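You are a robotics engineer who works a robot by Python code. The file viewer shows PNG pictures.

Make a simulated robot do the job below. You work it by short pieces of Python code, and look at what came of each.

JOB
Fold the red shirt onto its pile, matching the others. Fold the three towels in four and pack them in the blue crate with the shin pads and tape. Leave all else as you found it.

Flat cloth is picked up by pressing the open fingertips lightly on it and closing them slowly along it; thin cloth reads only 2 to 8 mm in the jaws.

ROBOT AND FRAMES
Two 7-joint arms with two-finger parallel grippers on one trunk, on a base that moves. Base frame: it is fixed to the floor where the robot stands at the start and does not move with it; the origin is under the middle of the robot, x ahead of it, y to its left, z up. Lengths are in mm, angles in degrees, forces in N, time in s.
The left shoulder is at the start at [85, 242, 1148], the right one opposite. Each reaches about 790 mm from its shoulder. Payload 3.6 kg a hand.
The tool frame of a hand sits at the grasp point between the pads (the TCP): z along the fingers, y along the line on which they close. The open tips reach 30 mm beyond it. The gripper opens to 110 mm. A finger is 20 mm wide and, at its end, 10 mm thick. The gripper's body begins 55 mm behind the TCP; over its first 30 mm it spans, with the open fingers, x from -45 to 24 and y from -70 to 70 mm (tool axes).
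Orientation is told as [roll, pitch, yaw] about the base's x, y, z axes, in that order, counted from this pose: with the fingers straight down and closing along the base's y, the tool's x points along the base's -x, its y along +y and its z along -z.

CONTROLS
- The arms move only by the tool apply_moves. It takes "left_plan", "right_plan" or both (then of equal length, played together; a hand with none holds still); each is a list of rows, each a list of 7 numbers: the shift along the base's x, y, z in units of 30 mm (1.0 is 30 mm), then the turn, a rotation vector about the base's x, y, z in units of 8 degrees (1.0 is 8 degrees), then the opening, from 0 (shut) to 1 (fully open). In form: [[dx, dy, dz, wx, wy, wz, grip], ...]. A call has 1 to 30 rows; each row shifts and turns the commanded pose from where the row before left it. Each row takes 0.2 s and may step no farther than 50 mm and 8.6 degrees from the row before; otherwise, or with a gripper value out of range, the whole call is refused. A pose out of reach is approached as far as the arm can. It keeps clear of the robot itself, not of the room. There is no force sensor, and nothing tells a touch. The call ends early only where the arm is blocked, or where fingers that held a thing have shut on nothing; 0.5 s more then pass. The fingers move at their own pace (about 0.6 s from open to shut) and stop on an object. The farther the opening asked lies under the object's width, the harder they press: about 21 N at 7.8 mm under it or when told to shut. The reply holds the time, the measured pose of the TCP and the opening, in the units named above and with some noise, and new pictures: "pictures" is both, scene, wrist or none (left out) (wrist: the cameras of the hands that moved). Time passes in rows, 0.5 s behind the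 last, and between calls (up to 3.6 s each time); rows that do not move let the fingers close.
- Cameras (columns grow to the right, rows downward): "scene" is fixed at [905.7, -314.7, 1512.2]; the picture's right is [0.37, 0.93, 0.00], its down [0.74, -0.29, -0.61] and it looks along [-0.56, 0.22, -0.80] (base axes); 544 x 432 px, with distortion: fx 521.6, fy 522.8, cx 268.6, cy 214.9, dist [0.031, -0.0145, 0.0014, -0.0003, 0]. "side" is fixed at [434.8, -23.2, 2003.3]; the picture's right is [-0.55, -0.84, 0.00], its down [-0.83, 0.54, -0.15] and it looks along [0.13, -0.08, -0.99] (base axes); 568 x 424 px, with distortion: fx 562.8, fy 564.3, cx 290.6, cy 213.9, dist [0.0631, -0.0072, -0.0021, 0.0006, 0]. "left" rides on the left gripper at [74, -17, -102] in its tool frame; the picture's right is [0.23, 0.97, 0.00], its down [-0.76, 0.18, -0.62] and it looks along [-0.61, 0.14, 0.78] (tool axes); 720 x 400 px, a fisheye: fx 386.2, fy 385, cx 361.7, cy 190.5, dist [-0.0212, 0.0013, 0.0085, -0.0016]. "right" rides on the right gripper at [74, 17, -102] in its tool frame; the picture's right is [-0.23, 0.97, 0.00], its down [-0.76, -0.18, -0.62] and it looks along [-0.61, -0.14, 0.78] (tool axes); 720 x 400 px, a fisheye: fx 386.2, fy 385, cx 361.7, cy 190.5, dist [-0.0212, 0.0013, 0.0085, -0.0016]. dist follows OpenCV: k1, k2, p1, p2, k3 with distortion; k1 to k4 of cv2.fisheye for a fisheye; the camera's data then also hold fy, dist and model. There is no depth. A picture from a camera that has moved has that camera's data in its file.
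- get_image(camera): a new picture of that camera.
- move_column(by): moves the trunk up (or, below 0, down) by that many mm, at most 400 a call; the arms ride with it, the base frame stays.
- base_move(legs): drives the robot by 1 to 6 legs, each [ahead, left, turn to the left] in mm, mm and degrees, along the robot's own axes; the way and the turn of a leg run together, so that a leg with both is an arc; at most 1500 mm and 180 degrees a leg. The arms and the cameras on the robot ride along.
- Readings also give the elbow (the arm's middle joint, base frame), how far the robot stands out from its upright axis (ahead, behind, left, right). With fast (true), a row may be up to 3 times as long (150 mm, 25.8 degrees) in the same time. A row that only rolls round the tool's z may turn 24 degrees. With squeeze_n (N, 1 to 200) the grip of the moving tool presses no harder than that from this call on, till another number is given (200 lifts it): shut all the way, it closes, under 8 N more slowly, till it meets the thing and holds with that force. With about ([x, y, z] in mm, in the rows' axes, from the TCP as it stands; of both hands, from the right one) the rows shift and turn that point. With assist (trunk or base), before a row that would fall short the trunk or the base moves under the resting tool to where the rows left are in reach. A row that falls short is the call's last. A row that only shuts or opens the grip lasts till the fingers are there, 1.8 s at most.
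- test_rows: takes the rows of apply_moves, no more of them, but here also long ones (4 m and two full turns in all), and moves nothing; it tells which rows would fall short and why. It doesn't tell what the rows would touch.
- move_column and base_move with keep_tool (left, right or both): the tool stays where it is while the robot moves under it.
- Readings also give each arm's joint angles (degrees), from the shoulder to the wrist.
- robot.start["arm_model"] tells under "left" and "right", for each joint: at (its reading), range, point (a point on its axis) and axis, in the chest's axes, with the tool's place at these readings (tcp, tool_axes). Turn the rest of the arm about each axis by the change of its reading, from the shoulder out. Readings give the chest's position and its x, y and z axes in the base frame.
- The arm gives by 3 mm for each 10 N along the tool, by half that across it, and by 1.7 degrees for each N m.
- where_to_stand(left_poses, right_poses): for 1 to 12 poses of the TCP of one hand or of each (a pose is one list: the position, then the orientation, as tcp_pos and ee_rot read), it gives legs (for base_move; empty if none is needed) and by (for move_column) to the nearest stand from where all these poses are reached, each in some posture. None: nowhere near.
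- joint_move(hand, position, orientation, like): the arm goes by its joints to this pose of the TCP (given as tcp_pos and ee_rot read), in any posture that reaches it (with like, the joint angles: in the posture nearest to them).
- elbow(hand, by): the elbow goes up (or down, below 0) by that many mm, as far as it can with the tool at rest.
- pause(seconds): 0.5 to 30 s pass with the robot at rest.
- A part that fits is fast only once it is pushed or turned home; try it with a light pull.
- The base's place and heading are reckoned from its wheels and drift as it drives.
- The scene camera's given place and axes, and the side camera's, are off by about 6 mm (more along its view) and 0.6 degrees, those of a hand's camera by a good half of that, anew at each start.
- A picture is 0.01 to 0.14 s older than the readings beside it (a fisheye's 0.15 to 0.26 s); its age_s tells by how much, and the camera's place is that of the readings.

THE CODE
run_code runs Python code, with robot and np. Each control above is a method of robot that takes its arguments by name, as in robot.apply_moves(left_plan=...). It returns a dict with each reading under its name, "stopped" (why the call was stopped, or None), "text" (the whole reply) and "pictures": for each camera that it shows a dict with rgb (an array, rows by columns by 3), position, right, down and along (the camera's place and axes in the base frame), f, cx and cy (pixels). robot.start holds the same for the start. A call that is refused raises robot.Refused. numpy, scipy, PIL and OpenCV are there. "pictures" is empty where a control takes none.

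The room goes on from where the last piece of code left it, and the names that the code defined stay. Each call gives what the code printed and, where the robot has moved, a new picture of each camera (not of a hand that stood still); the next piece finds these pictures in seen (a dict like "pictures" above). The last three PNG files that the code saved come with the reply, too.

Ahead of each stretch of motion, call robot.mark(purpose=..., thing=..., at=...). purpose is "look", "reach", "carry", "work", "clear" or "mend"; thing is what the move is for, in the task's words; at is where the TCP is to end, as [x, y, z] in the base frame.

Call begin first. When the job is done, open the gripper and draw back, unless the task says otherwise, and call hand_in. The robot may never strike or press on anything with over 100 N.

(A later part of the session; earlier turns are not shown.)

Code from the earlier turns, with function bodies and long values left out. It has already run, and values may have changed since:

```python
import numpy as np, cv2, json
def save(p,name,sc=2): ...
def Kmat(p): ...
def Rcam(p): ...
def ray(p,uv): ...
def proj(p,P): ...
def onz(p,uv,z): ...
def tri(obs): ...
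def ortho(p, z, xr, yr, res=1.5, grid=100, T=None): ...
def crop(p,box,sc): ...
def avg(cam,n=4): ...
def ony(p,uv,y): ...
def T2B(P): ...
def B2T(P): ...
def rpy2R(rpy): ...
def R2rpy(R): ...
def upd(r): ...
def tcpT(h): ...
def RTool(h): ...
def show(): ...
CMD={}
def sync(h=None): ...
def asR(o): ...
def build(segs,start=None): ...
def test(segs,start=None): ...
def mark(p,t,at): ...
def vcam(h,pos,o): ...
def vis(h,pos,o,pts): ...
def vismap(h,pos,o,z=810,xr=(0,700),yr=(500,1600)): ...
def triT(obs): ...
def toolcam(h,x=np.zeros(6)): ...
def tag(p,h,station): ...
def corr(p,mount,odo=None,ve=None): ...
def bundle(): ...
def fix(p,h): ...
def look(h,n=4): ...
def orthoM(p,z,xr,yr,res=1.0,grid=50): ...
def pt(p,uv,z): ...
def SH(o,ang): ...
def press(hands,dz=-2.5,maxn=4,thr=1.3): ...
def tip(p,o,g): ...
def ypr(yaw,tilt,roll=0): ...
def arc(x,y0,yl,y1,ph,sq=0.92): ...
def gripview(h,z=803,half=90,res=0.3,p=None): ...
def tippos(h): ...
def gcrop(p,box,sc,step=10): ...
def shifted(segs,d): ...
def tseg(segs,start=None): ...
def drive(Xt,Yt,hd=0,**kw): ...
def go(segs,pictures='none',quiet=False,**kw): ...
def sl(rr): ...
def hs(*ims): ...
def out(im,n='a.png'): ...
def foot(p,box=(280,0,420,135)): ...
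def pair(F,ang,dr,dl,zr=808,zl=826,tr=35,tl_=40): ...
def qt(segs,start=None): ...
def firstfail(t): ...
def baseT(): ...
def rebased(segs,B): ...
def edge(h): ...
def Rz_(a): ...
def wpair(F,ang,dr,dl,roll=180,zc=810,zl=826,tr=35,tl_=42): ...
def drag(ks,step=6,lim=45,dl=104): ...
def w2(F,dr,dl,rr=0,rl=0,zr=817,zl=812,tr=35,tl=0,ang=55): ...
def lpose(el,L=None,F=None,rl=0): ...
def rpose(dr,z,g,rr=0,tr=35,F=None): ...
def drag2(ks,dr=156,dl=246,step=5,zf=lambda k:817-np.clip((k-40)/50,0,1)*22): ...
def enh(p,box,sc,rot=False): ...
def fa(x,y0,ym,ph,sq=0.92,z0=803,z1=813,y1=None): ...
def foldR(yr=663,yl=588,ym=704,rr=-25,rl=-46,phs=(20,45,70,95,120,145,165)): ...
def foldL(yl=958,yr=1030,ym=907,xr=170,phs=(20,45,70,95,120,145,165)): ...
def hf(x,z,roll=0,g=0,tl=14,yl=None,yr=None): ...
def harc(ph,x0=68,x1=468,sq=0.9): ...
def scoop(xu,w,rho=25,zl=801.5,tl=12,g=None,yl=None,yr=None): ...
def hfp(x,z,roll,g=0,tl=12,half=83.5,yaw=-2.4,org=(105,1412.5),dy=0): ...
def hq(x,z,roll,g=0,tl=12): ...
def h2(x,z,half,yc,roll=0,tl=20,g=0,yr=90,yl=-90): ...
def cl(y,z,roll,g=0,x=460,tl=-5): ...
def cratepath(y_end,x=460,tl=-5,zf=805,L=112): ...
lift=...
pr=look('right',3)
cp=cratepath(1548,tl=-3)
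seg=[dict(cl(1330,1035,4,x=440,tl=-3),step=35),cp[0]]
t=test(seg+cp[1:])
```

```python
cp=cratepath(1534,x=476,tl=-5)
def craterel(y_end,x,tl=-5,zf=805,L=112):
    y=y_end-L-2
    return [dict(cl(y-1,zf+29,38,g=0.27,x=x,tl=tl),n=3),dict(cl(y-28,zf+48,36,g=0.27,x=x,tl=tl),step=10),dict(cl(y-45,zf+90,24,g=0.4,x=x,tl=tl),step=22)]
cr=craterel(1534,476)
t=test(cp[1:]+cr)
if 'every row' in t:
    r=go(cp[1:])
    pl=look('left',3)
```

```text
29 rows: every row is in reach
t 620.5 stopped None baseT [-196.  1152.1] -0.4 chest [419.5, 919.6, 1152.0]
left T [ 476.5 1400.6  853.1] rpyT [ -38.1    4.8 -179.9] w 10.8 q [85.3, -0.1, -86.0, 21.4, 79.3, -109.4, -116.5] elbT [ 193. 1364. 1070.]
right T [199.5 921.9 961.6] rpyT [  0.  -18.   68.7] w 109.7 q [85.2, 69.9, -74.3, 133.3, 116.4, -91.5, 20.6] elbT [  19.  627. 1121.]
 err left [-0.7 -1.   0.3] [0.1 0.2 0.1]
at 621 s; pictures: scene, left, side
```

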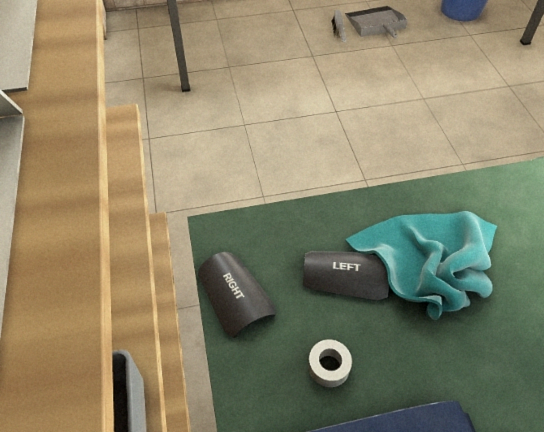

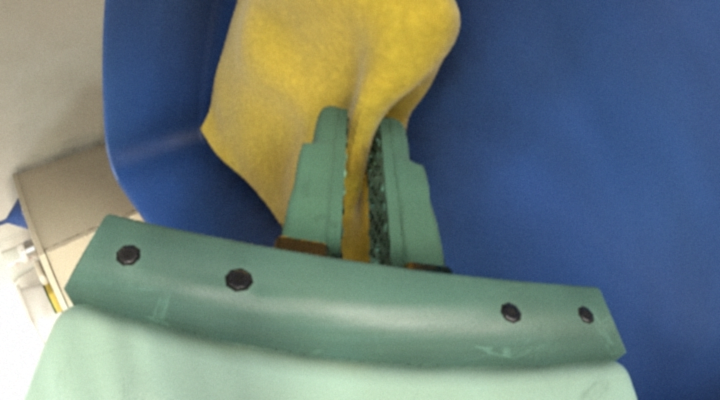

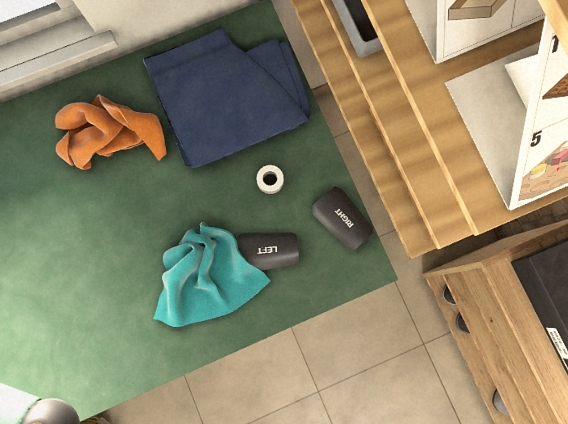

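```python
seg=cr+[dict(left=([465,1400,1010],ypr(-180,-24,-4),0.9),step=30)]
t=test(seg)
if 'every row' in t:
    mark('clear','yellow towel in the crate',[465,1400,1010])
    r=go(seg)
    pl=look('left',3)
    a=orthoM(pl,820,(350,680),(1180,1600),0.6,50)
    out(a,'b.png')
```

```text
14 rows: every row is in reach
t 623.8 stopped None baseT [-196.  1152.1] -0.4 chest [419.6, 919.4, 1151.7]
left T [ 463.9 1399.2 1010.2] rpyT [ -4.2  24.2 180. ] w 98.9 q [89.3, 35.2, -65.2, 80.8, 94.2, -110.4, -104.1] elbT [ 160. 1551. 1109.]
right T [199.6 921.6 961.3] rpyT [  0.1 -18.   68.6] w 109.7 q [85.2, 69.9, -74.3, 133.3, 116.4, -91.5, 20.6] elbT [  19.  627. 1121.]
 err left [-1.1 -0.8  0.2] [ 0.2 -0.2  0.1]
at 624 s; pictures: scene, left, side, b.png
```

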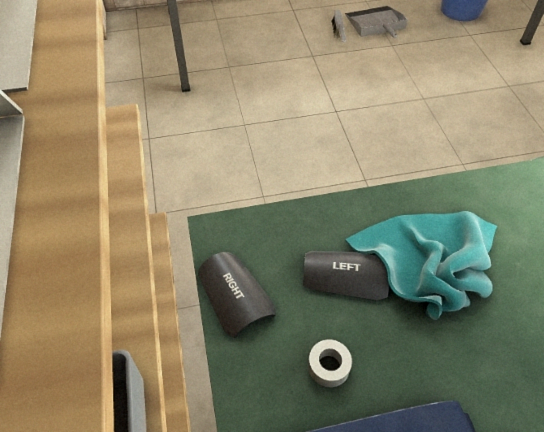

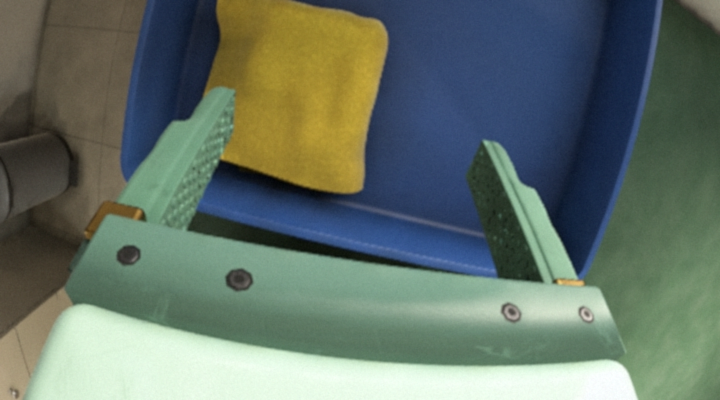

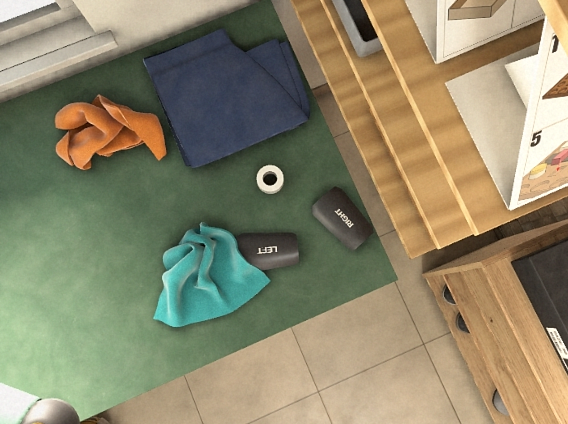

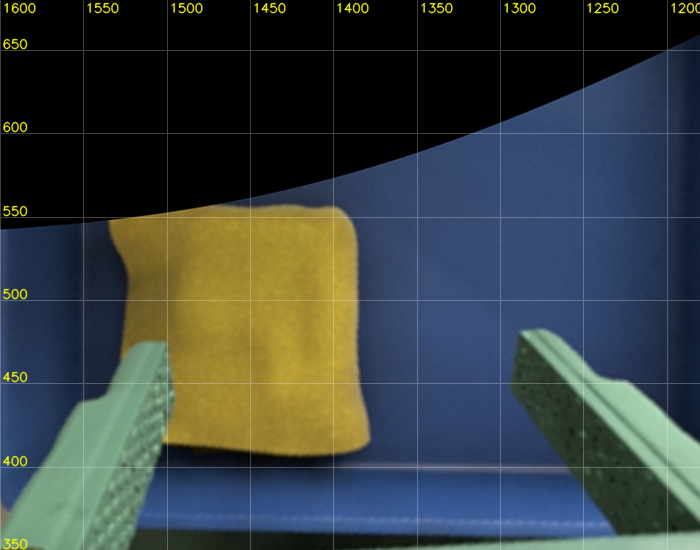

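```python
crate1=pl
ps=look('scene',8); pd=look('side',8)
out(hs(gcrop(ps,(335,195,510,335),5,20),gcrop(pd,(140,205,290,345),5,20)),'a.png')
out(hs(orthoM(ps,810,(40,330),(180,540),0.5,50),orthoM(pd,810,(40,330),(180,540),0.5,50)),'b.png')
out(hs(gcrop(pd,(45,80,180,185),6,20),orthoM(pd,815,(400,680),(300,620),0.45,50)),'c.png')
```

```text
at 624 s; pictures: a.png, b.png, c.png
```

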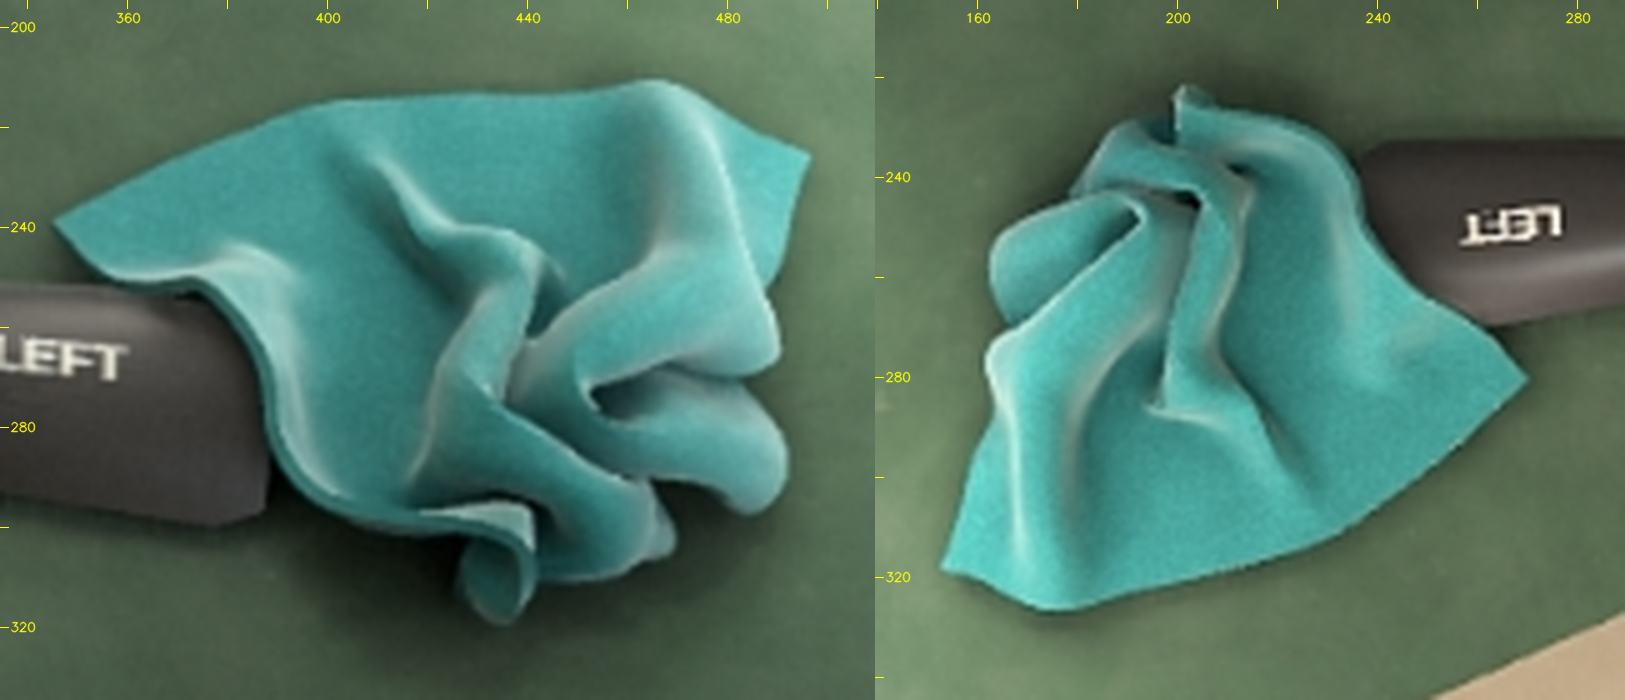

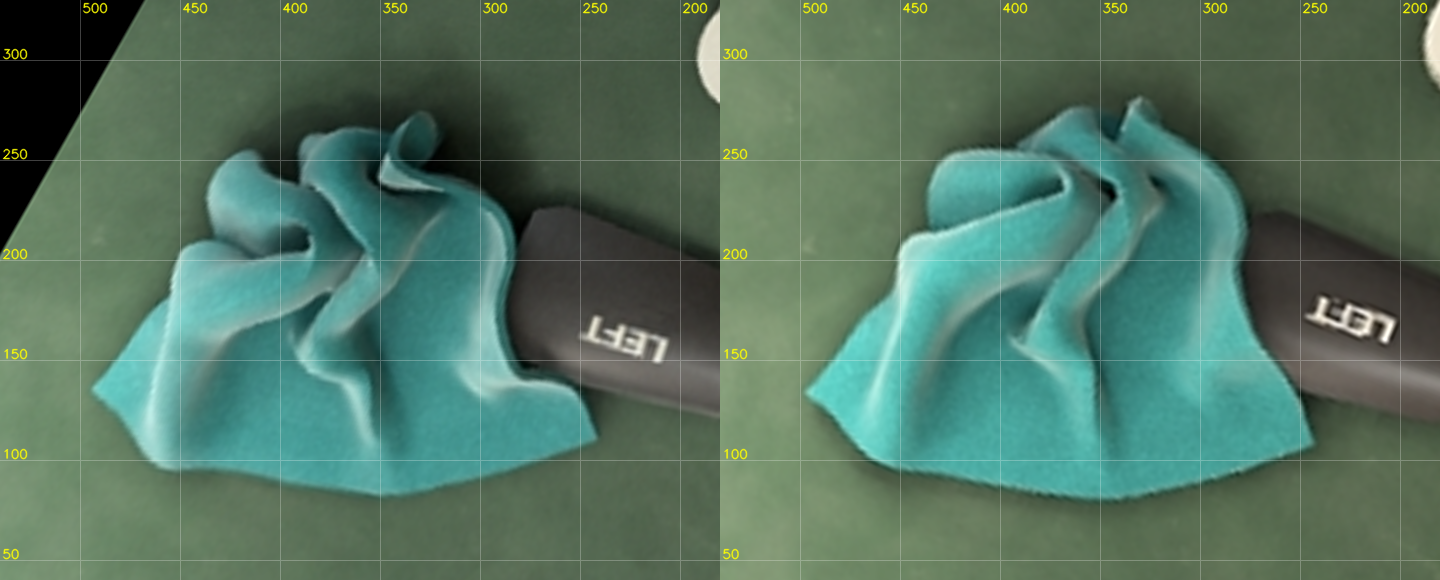

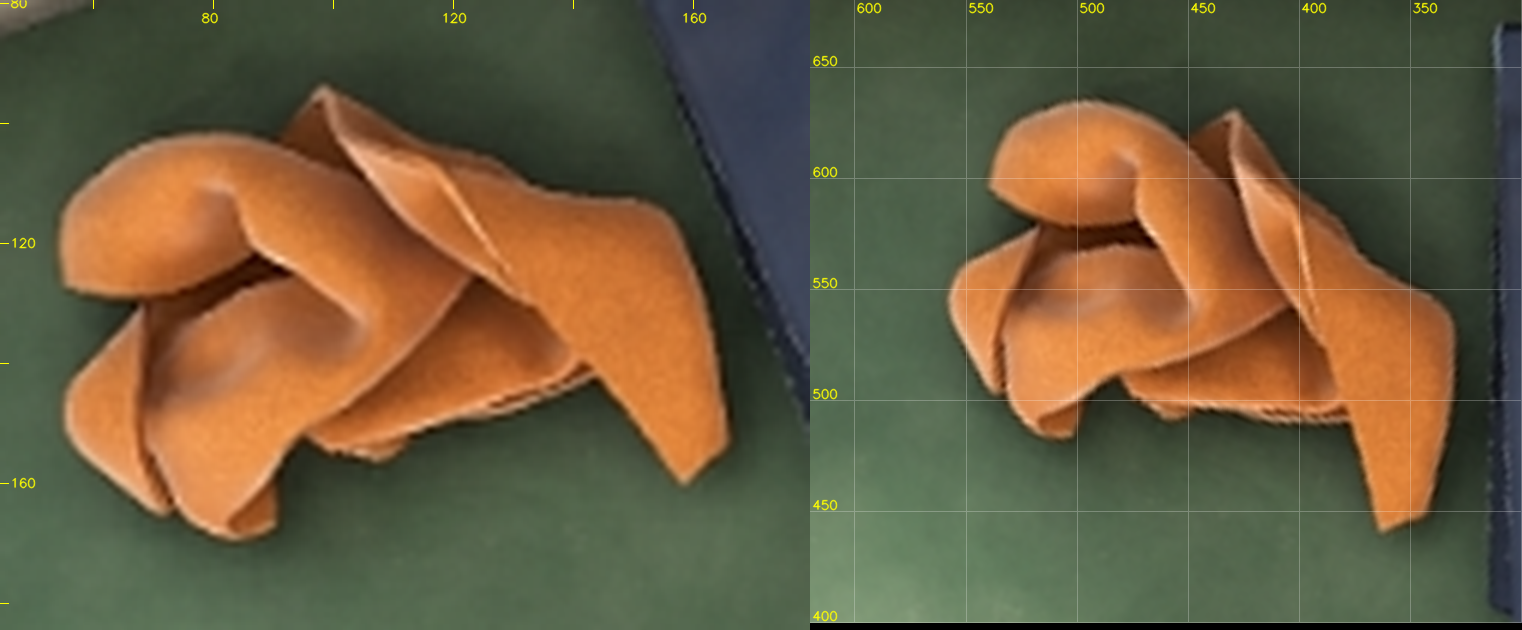

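```python
out(gcrop(pd,(280,0,568,424),2.4,20),'a.png'); out(gcrop(ps,(0,0,280,432),2.4,20),'b.png')
print(B2T(pd['position']),B2T(ps['position']))
```

```text
[  49.55772314  225.65329421 2005.1724406 ] [ 562.08609002   20.73223245 1509.36991939]
at 624 s; pictures: a.png, b.png
```

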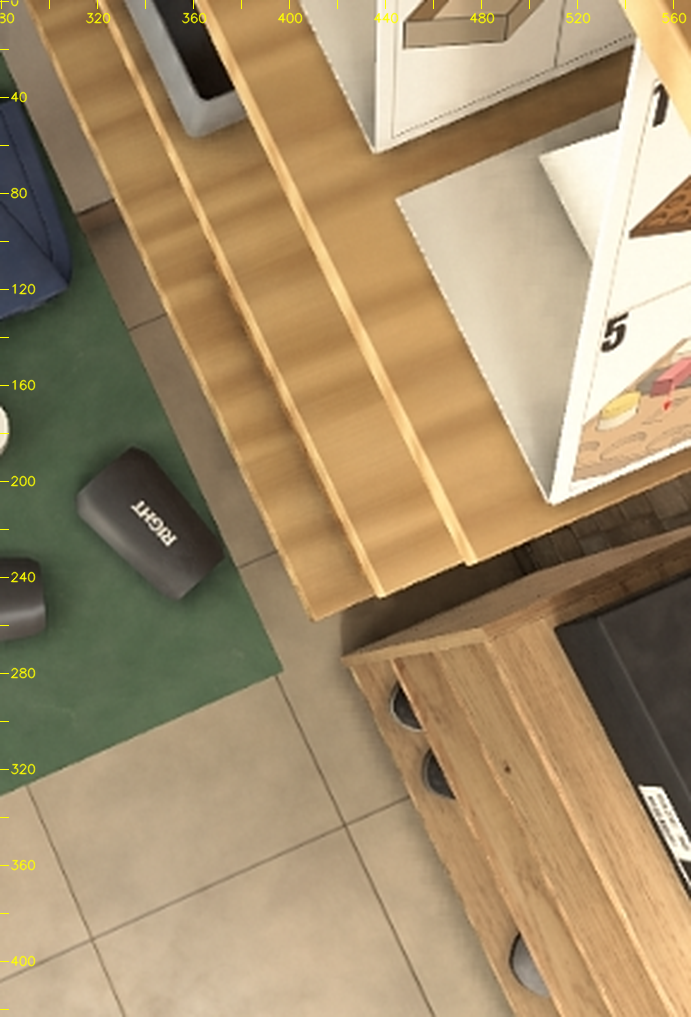

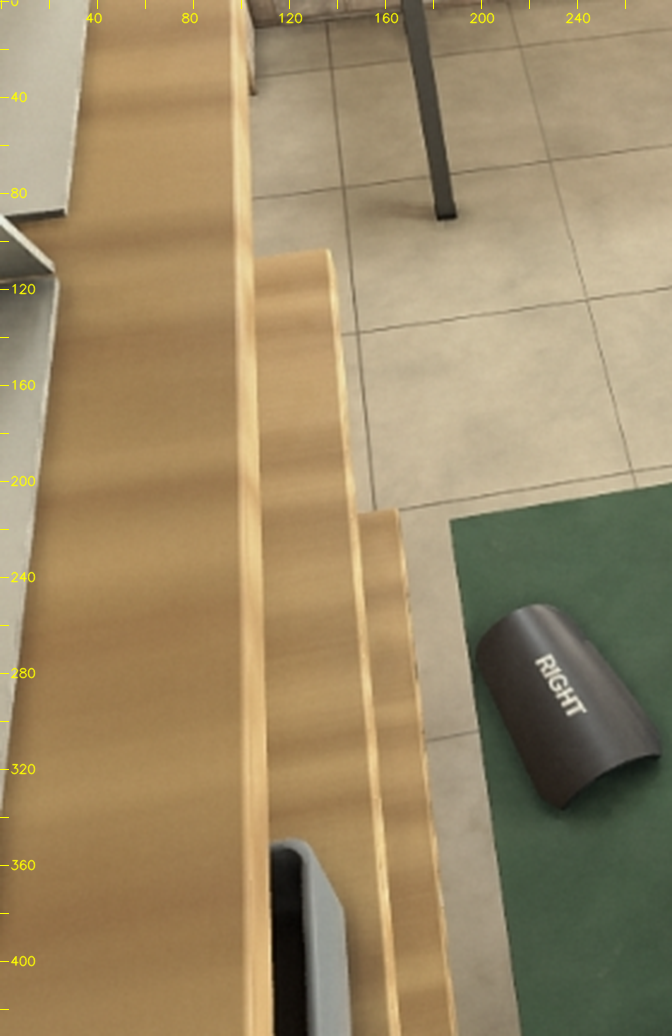

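```python
for nm,a,b in (('board1',(165,212),(410,257)),('board2',(136,104),(439,248)),('table corner',(187,216),(397,279)),('teal A',(497,225.5),(152.5,318.5)),('teal B',(345,239),(270,280))):
    print(nm,triT([(ps,a),(pd,b)]))
for z in (1200,1300,1350): print('board3',z,pt(pd,(476,234),z).round())
for z in (0,): print('rack foot',pt(pd,(422,274),z).round(),pt(pd,(492,424),z).round())
for z in (400,500,600,700): print('rack top',z,pt(pd,(486,266),z).round())
```

```text
board1 (array([ 36.1, -36.7, 859.7]), [0.1, 0.1])
board2 (array([  33. ,  -37.9, 1075.5]), [0.6, 0.6])
table corner (array([  4. ,  -5.6, 799.8]), [0.6, 0.6])
teal A (array([133.3, 498.5, 805.8]), [0.7, 0.7])
teal B (array([108.9, 242.9, 806.2]), [0.5, 0.5])
board3 1200 [  33.  -59. 1200.]
board3 1300 [  35.  -24. 1300.]
board3 1350 [  36.   -6. 1350.]
rack foot [ -45. -246.    0.] [-588. -242.    0.]
rack top 400 [ -77. -327.  400.]
rack top 500 [ -69. -292.  500.]
rack top 600 [ -61. -258.  600.]
rack top 700 [ -53. -224.  700.]
at 624 s; pictures: none, as the robot has not moved
```

```python
def cpose(c,yaw,e,z,g,hand,tl=0,depth=14):
    a=np.radians(yaw); n=np.array([np.cos(a),np.sin(a)])
    return n
def cp_(c,yaw,d,e,z,g=42/110,tl=0,dep=14):
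    a=np.radians(yaw); n=np.array([np.cos(a),np.sin(a)]); dd=np.array([-n[1],n[0]]); dd=dd*np.sign(dd@np.array(d))
    p=np.array(c[:2])+dep*dd+e*n
    return tip([p[0],p[1],z],ypr(yaw,tl),g)
A=(133.3,498.5); Bc=(108.9,242.9)
def tealpre(z): return dict(left=cp_(A,-131,(1,-1),7,z,tl=3),right=cp_(Bc,146,(1,1),3,z,tl=0))
pre=[dict(tealpre(900),step=40),dict(tealpre(850),step=20)]
for X in (-230,-245):
    print(X,qt(rebased(pre+[tealpre(802)],(X,585,0)))[:400])
```

```text
-230 every row is in reach
-245 every row is in reach
at 624 s; pictures: scene, side
```

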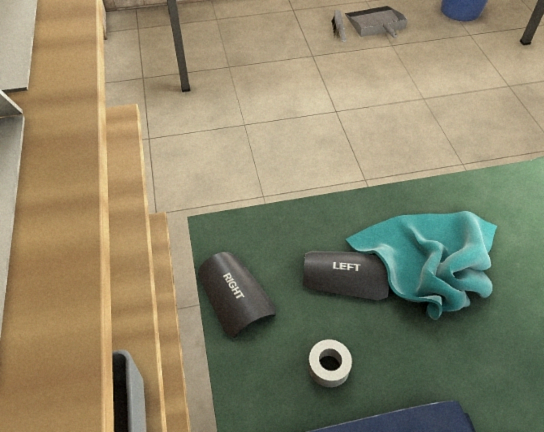

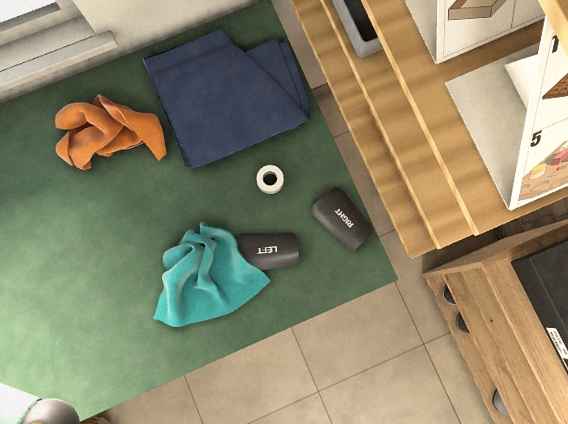

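```python
mark('reach','teal towel corners',[125,370,880])
r=drive(-240,590,0)
t=test(pre+[tealpre(802)])
if 'every row' in t:
    r=go(pre)
    pl=look('left',3); pr=look('right',3)
    def foot(p,pose,w):
        im=np.ascontiguousarray(p['rgb']).copy(); tp,R,_=pose
        for sgn in (1,-1):
            P=[tp+30*R[:,2]+sx*10*R[:,0]+sgn*(w/2+d)*R[:,1] for sx,d in ((1,0),(-1,0),(-1,10),(1,10))]
            uv=proj(p,T2B(np.array(P))); cv2.polylines(im,[np.round(uv).astype(np.int32)],True,(255,0,255),1,cv2.LINE_AA)
        return dict(p,rgb=im)
    s_=tealpre(802)
    out(gcrop(foot(pl,s_['left'],42),(200,0,520,240),3,20),'a.png')
    out(gcrop(foot(pr,s_['right'],42),(200,0,520,240),3,20),'b.png')
```

```text
t 627.5 stopped None baseT [-233.7  582.5] 0.6 chest [282.1, 371.0, 1151.9]
left T [ 419.4  844.3 1009.7] rpyT [  -4.3   24.1 -179.1] w 98.9 q [89.3, 35.1, -65.3, 80.6, 94.2, -110.5, -104.1] elbT [ 113.  990. 1109.]
right T [161.9 362.8 961.8] rpyT [  0.  -17.9  69.5] w 109.7 q [85.2, 69.9, -74.3, 133.3, 116.4, -91.5, 20.6] elbT [ -15.   64. 1121.]
17 rows: every row is in reach
t 631.5 stopped None baseT [-233.8  582.8] 0.6 chest [281.6, 370.4, 1151.4]
left T [138.2 483.3 880.5] rpyT [ 1.00e-01 -3.10e+00 -1.31e+02] w 41.8 q [89.2, -4.3, -93.4, 92.5, 112.5, -103.0, -2.1] elbT [ 150.  780. 1087.]
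right T [114.3 255.9 879.9] rpyT [  0.   -0.3 145.9] w 41.8 q [69.7, 81.2, -74.8, 133.9, 106.6, -98.9, -61.9] elbT [ -77.   43. 1116.]
 err left [-0.8 -0.5  0.4] [-0.1 -0.   0. ]
 err right [ 0.1 -0.3 -0.1] [ 0.2  0.2 -0.1]
at 632 s; pictures: scene, right, left, side, a.png, b.png
```

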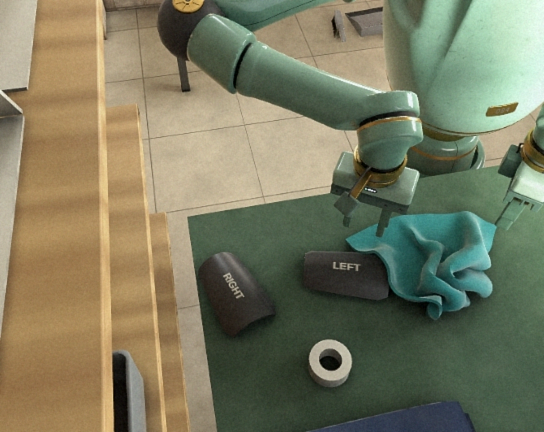

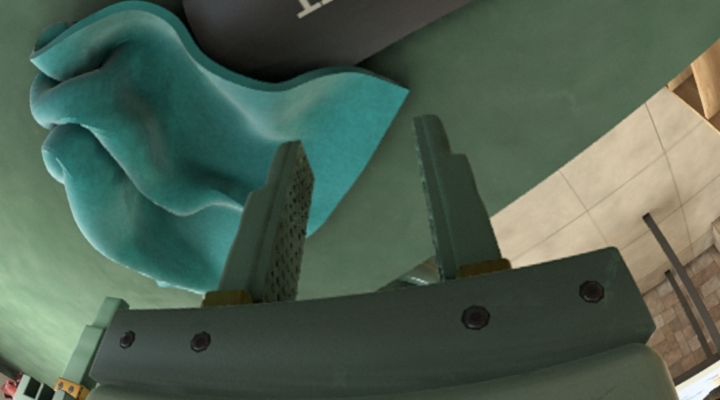

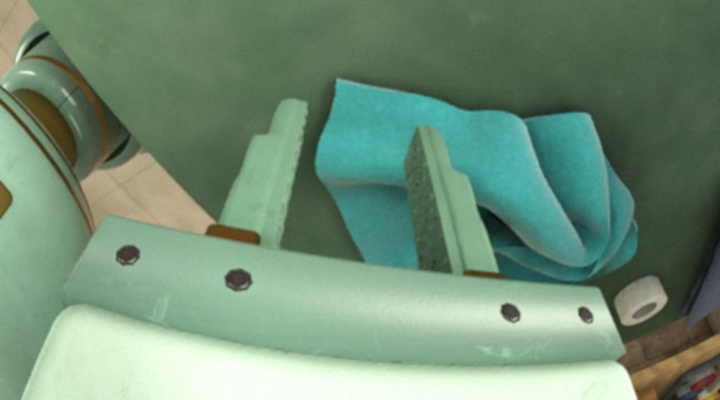

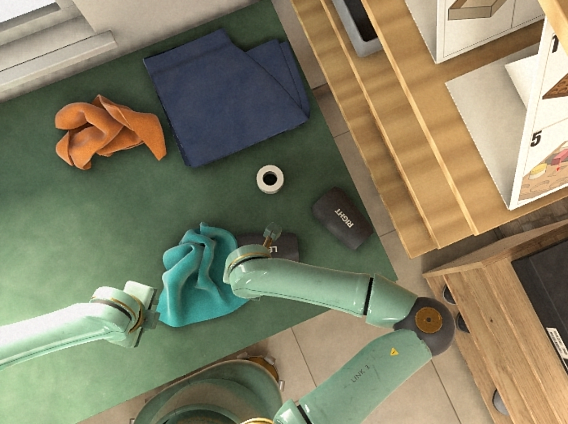

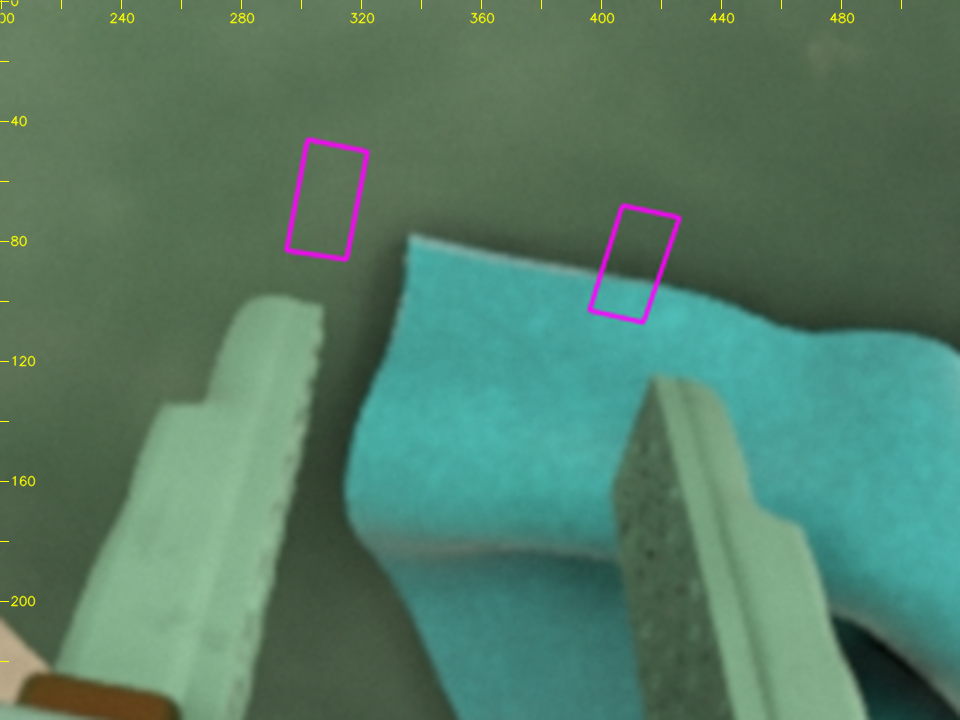

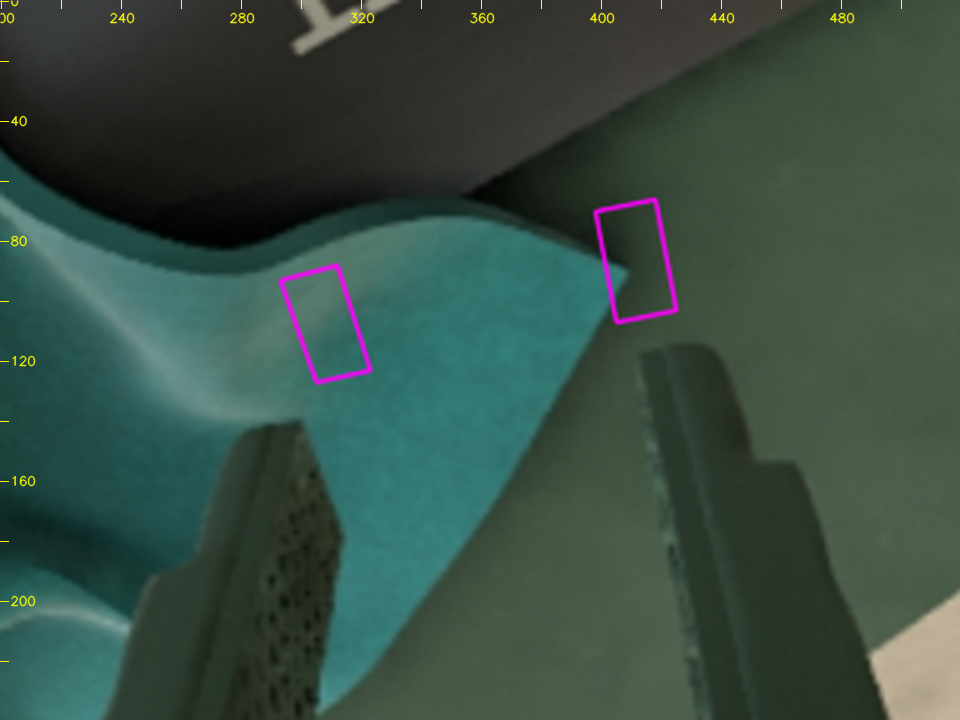

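```python
A2=pt(pl,(336,78),805.5); B2=pt(pr,(409,90),805.5); print(A2,B2)
OFF=((A2[:2]-A)+(B2[:2]-Bc))/2; print('offset',OFF)
A=A2[:2]; Bc=B2[:2]
def tealp(z,g=42/110): return dict(left=cp_(A,-131,(1,-1),8,z,g,tl=3,dep=15),right=cp_(Bc,146,(1,1),4,z,g,tl=0,dep=15))
s_=tealp(802)
out(hs(gcrop(foot(pl,s_['left'],42),(240,0,480,200),3,20),gcrop(foot(pr,s_['right'],42),(240,0,480,200),3,20)),'a.png')
r=go([dict(tealp(815),step=18),dict(tealp(806),step=9),dict(tealp(802.5),n=2),dict(left=(None,None,0),right=(None,None,0),n=6),dict(left=(None,None,0),n=1)])
mark('work','teal towel: lift by two corners',[125,365,860])
r=go([dict(tealp(830,0),step=10)])
```

```text
[127.91748656 488.78496717 805.5       ] [100.75887853 235.82357198 805.5       ]
offset [-6.76181745 -8.39573043]
t 640.0 stopped None baseT [-233.8  582.8] 0.6 chest [281.4, 370.6, 1151.5]
left T [132.9 471.3 835. ] rpyT [   0.3   -2.9 -131. ] w 8.2 q [83.6, -6.8, -96.2, 88.0, 105.5, -99.7, -4.6] elbT [ 140.  767. 1056.]
right T [106.1 251.2 834.2] rpyT [-4.00e-01  1.00e-01  1.46e+02] w 6.7 q [62.8, 81.0, -77.6, 132.0, 95.1, -89.7, -65.9] elbT [ -81.   44. 1106.]
 err left [-0.9 -1.3  2.4] [-0.1 -0.3  0. ]
 err right [0.3 0.7 1.7] [ 0.3 -0.3  0. ]
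t 641.2 stopped None baseT [-233.8  582.8] 0.6 chest [281.6, 370.3, 1151.6]
left T [133.  471.6 861. ] rpyT [  -0.    -2.8 -131. ] w 7.2 q [86.2, -6.7, -94.2, 89.7, 109.5, -102.7, -2.3] elbT [ 144.  767. 1071.]
right T [106.  250.7 860.5] rpyT [2.00e-01 1.00e-01 1.46e+02] w 3.6 q [65.8, 82.2, -75.6, 134.2, 101.0, -94.7, -63.9] elbT [ -85.   42. 1115.]
 err left [-0.7 -1.   0.9] [ 0.2 -0.1 -0. ]
 err right [0.2 0.2 0.5] [-0.2  0.  -0. ]
at 641 s; pictures: scene, right, left, side, a.png
```

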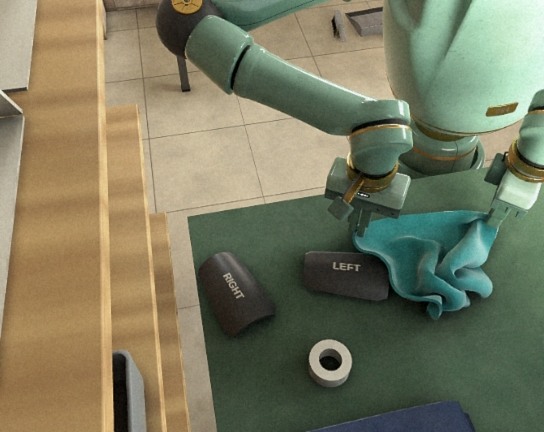

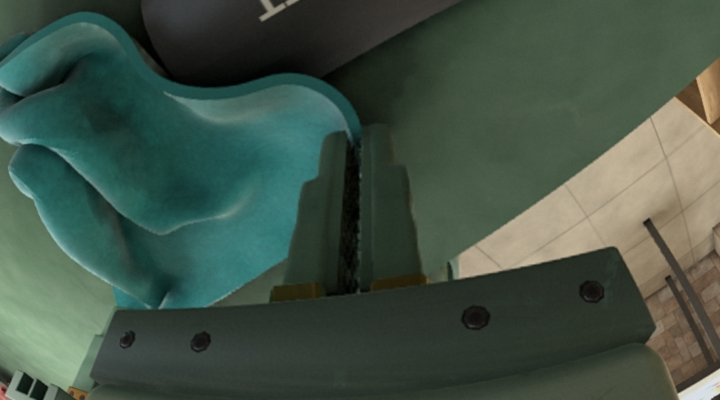

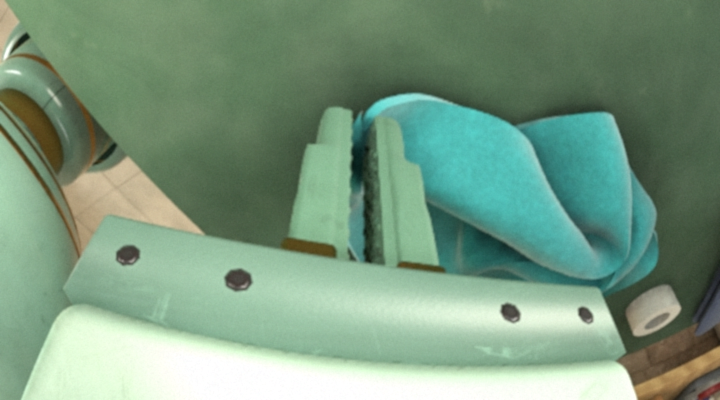

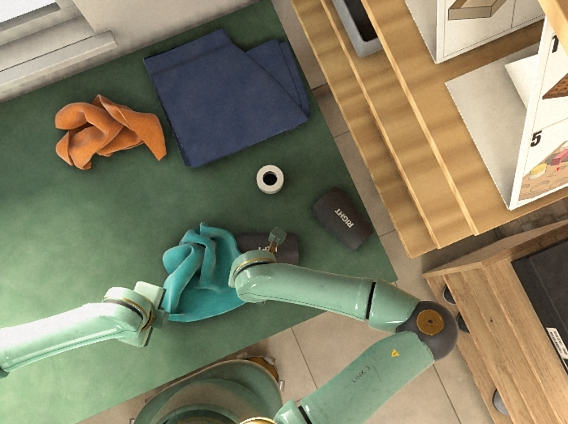

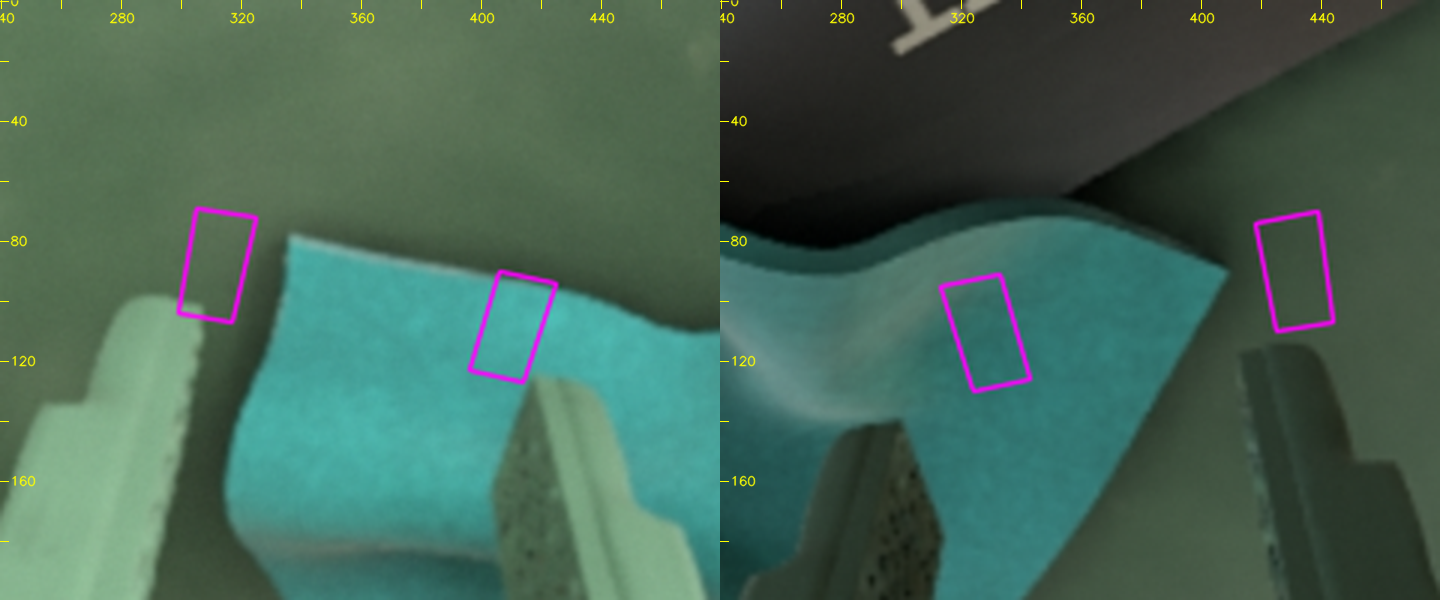

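```python
def h3(x,z,half,yc,roll=0,tl=14,tr=24,g=0,dx=0):
    return dict(left=tip([x+dx,yc+half,z],ypr(-90,tl,roll),g),right=tip([x-dx,yc-half,z],ypr(90,tr,-roll),g))
YC=565
seg=[dict(left=tip([150,505,930],ypr(-112,8),0),right=tip([135,280,930],ypr(122,10),0),step=26),
     dict(left=tip([175,600,1040],ypr(-96,12),0),right=tip([170,365,1040],ypr(100,20),0),step=32),
     dict(h3(183,1100,128,YC),step=28)]
t=test(seg)
if 'every row' in t:
    mark('work','teal towel: hang it by two corners',[183,YC,1130])
    r=go(seg)
    pl=look('left',3); pr=look('right',3)
    out(hs(gcrop(pl,(270,0,430,240),4,20),gcrop(pr,(270,0,430,240),4,20)),'a.png')
```

```text
14 rows: every row is in reach
t 644.5 stopped None baseT [-233.8  582.8] 0.6 chest [281.5, 370.3, 1152.1]
left T [ 182.3  690.5 1132. ] rpyT [  0.1 -13.9 -90. ] w 7.0 q [118.8, 37.8, -79.9, 111.6, 150.4, -109.9, 23.2] elbT [  94. 1001. 1237.]
right T [ 183.3  432.7 1130.9] rpyT [  0.1 -24.2  90. ] w 3.4 q [110.2, 52.6, -71.1, 116.3, 150.8, -106.9, 14.0] elbT [  60.  117. 1194.]
 err left [-0.7 -0.8  0.7] [ 0.1 -0.1  0. ]
 err right [ 0.3 -0.8 -0.4] [0.2 0.1 0. ]
at 645 s; pictures: scene, right, left, side, a.png
```

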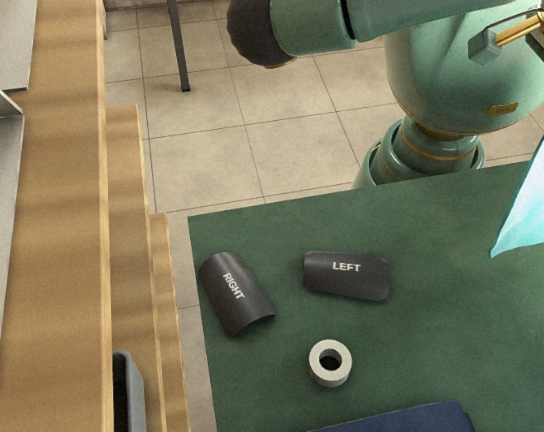

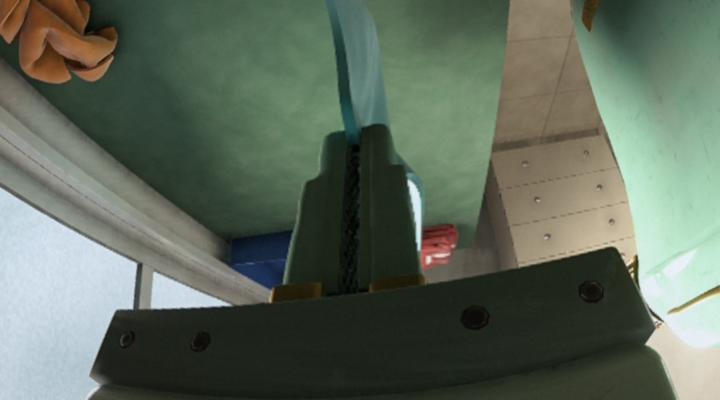

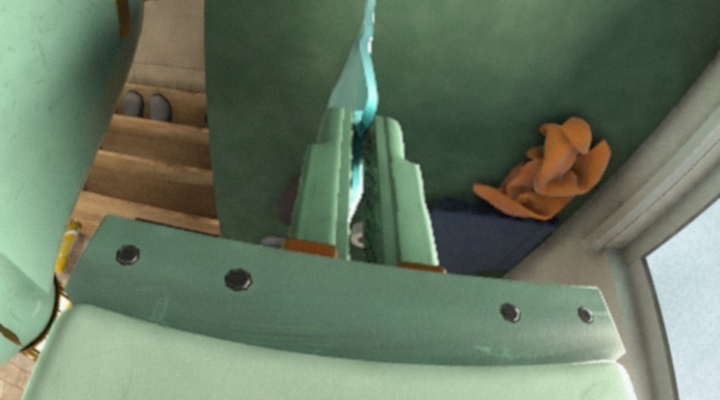

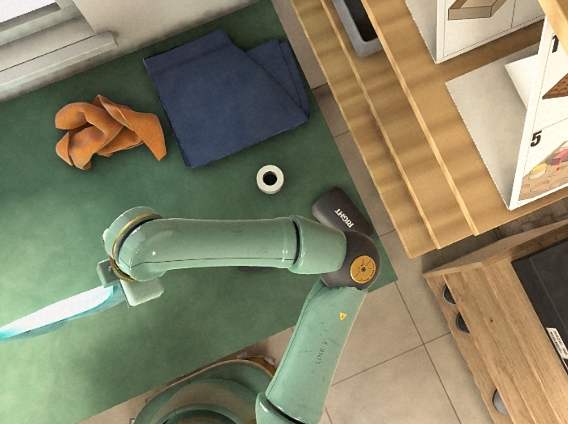

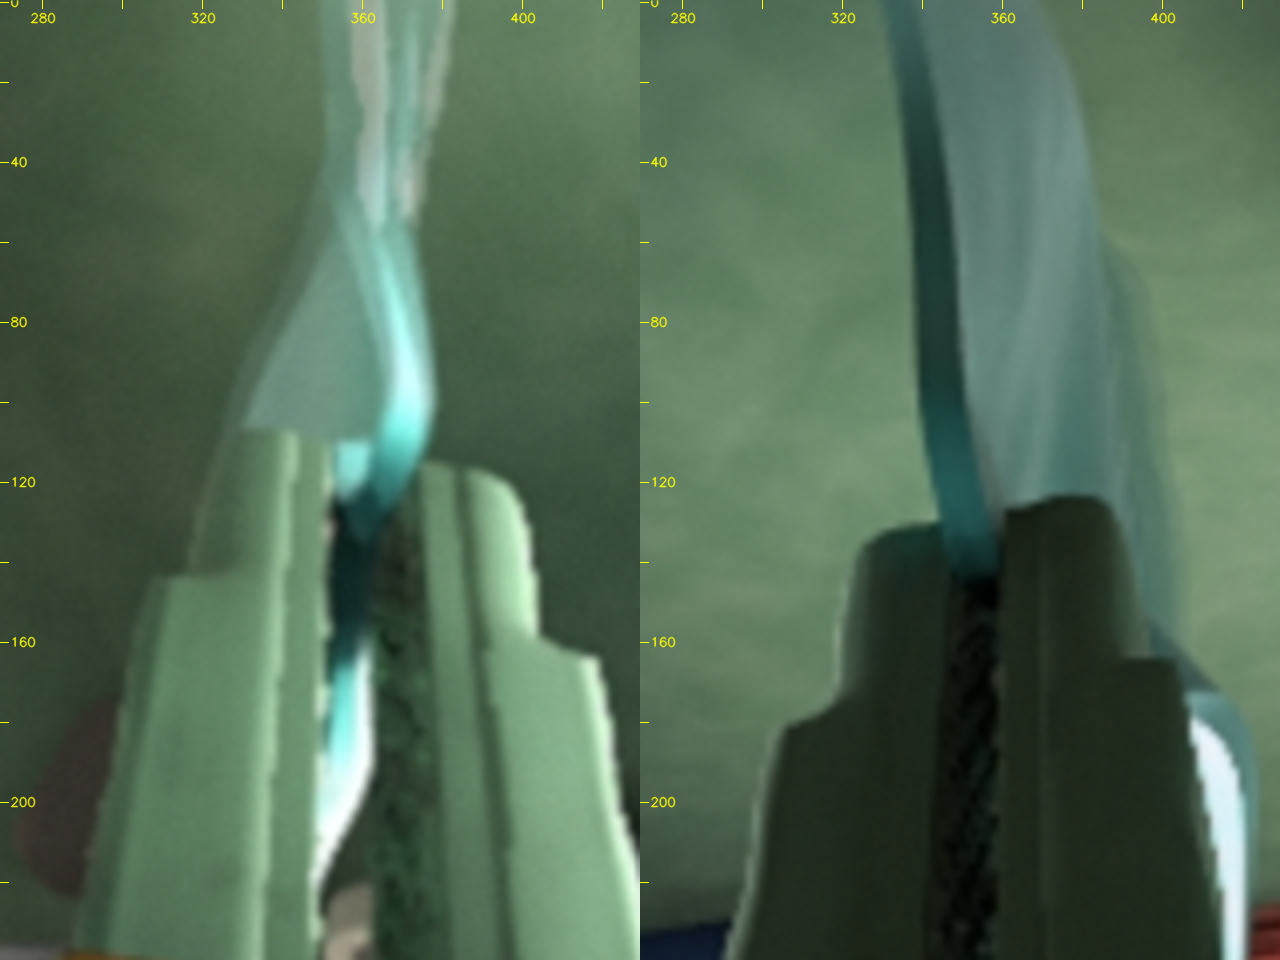

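```python
HF=131
def foldpath(YC,HF,tl=14,tr=20,x0=183):
    d=x0-183
    return [dict(h3(183+d,1074,HF,YC,0,tl,tr+2),step=12),dict(h3(215+d,1045,HF,YC,0,tl,tr),step=16),dict(h3(315+d,962,HF,YC,5,tl,tr),step=20),dict(h3(418+d,878,HF,YC,13,tl,tr),step=20),
     dict(h3(390+d,905,HF,YC,12,tl,tr),step=16),dict(h3(345+d,916,HF,YC,14,tl,tr),step=18),dict(h3(300+d,898,HF,YC,20,tl,tr),step=18),dict(h3(262+d,864,HF,YC,24,tl,tr),step=16)]
seg=foldpath(YC,HF,x0=188)
fin=[dict(h3(220,818,HF,YC,35,14,20),step=12),dict(h3(198,835,HF,YC,32,14,20),step=12)]
t=test(seg+fin)
if 'every row' in t:
    mark('work','teal towel: fold in half',[255,YC,893])
    r=go(seg)
    pl=look('left',3); pr=look('right',3)
    a=orthoM(pl,804,(100,450),(YC-15,YC+235),0.6,50); b=orthoM(pr,804,(100,450),(YC-235,YC+15),0.6,50)
    out(hs(a,b),'b.png')
```

```text
42 rows: every row is in reach
t 654.8 stopped None baseT [-233.7  582.8] 0.6 chest [281.6, 370.5, 1152.1]
left T [254.7 693.  892.8] rpyT [ 23.7 -14.1 -90.1] w 4.3 q [79.8, 40.0, -83.2, 119.1, 77.8, -87.8, 18.6] elbT [  88. 1011. 1061.]
right T [255.4 433.9 892.8] rpyT [-24.1 -20.1  90.2] w 3.1 q [70.0, 52.3, -72.8, 122.6, 76.9, -78.8, 6.8] elbT [  41.  119. 1049.]
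 err left [-0.1 -0.7 -0. ] [-0.1  0.3 -0.2]
 err right [ 0.6  0.3 -0.2] [ 0.1 -0.1  0.2]
at 655 s; pictures: scene, right, left, side, b.png
```

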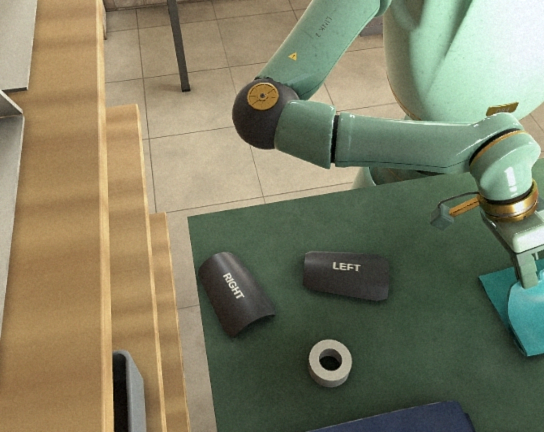

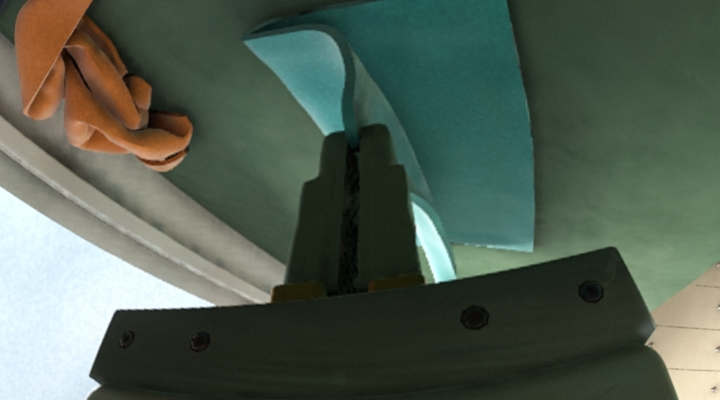

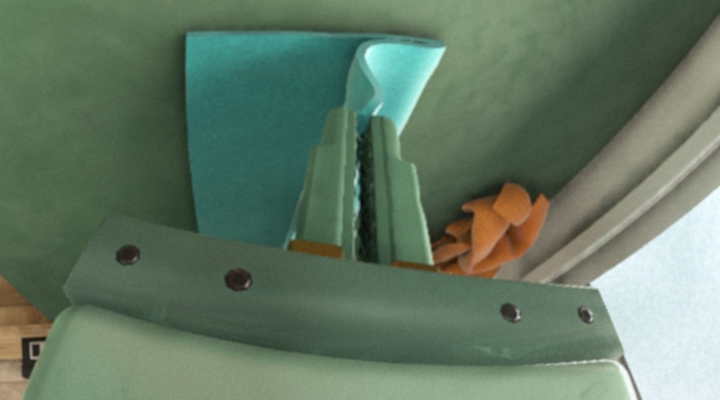

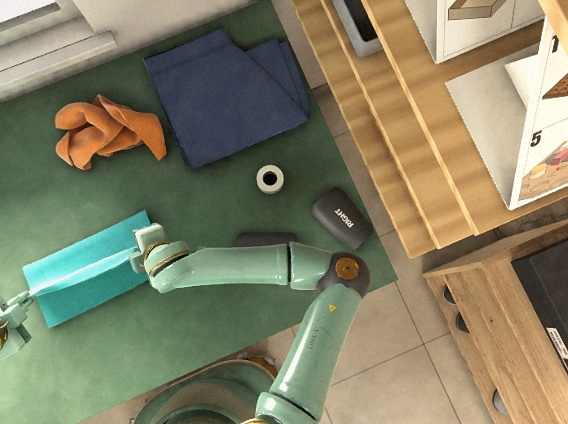

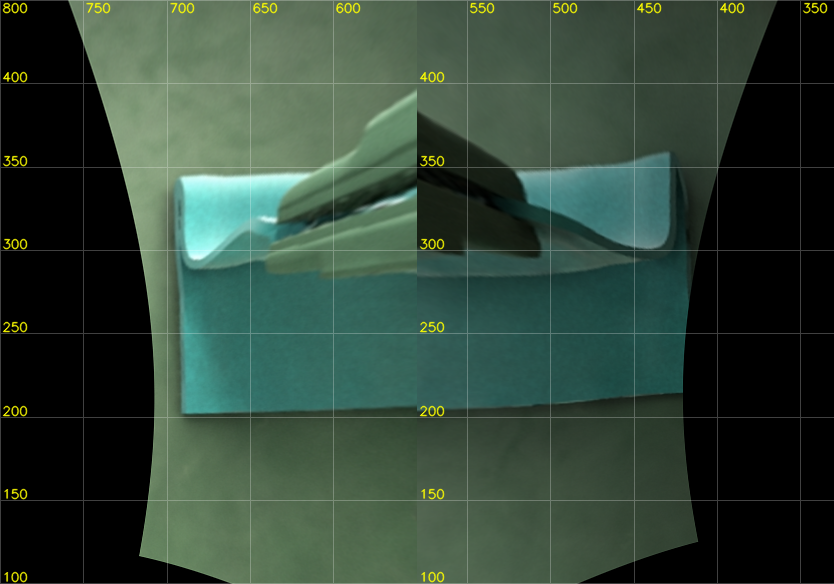

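```python
def h4(xl,xr,yl,yr,z,roll,g=0,tl=14,tr=20): return dict(left=tip([xl,yl,z],ypr(-90,tl,roll),g),right=tip([xr,yr,z],ypr(90,tr,-roll),g))
fin=[dict(h4(243,248,695,428,838,31),step=12),dict(h4(223,230,695,425,818,36),step=8)]
rel=[dict(h4(222,229,695,425,820,36,0.16),n=3),dict(h4(205,212,700,419,835,32,0.16),step=10),
     dict(left=tip([215,690,890],ypr(-105,10,14),0.4),right=tip([205,400,885],ypr(90,14,-14),0.4),step=25)]
nxt=[dict(left=tip([275,570,930],ypr(-180,0),58/110),right=tip([190,330,930],ypr(95,12,0),1.0),step=25)]
t=test(fin+rel+nxt)
if 'every row' in t:
    r=go(fin,quiet=True)
    mark('clear','teal towel, folded in half',[210,550,915])
    r=go(rel,quiet=True)
    mark('reach','middle of the teal towel',[275,570,960])
    r=go(nxt)
    pl=look('left',3); pr=look('right',3)
    a=orthoM(pl,812,(150,400),(380,740),0.6,50); b=orthoM(pr,812,(150,400),(380,740),0.6,50)
    out(np.vstack([a,b]),'b.png')
```

```text
28 rows: every row is in reach
t 667.0 stopped None baseT [-233.8  582.8] 0.6 chest [281.4, 370.3, 1152.1]
left T [274.4 569.  960.2] rpyT [-1.000e-01 -1.000e-01 -1.799e+02] w 58.6 q [94.4, 5.2, -81.4, 78.8, 123.3, -119.5, -67.1] elbT [ 159.  833. 1121.]
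right T [190.  332.1 961.7] rpyT [ -0.3 -12.1  94.9] w 109.9 q [84.6, 65.8, -71.6, 121.5, 127.4, -105.6, -6.2] elbT [   3.   75. 1116.]
 err left [-0.6 -1.   0.2] [0.1 0.1 0.1]
 err right [0.2 0.6 0.7] [ 0.1 -0.3 -0.2]
at 667 s; pictures: scene, right, left, side, b.png
```

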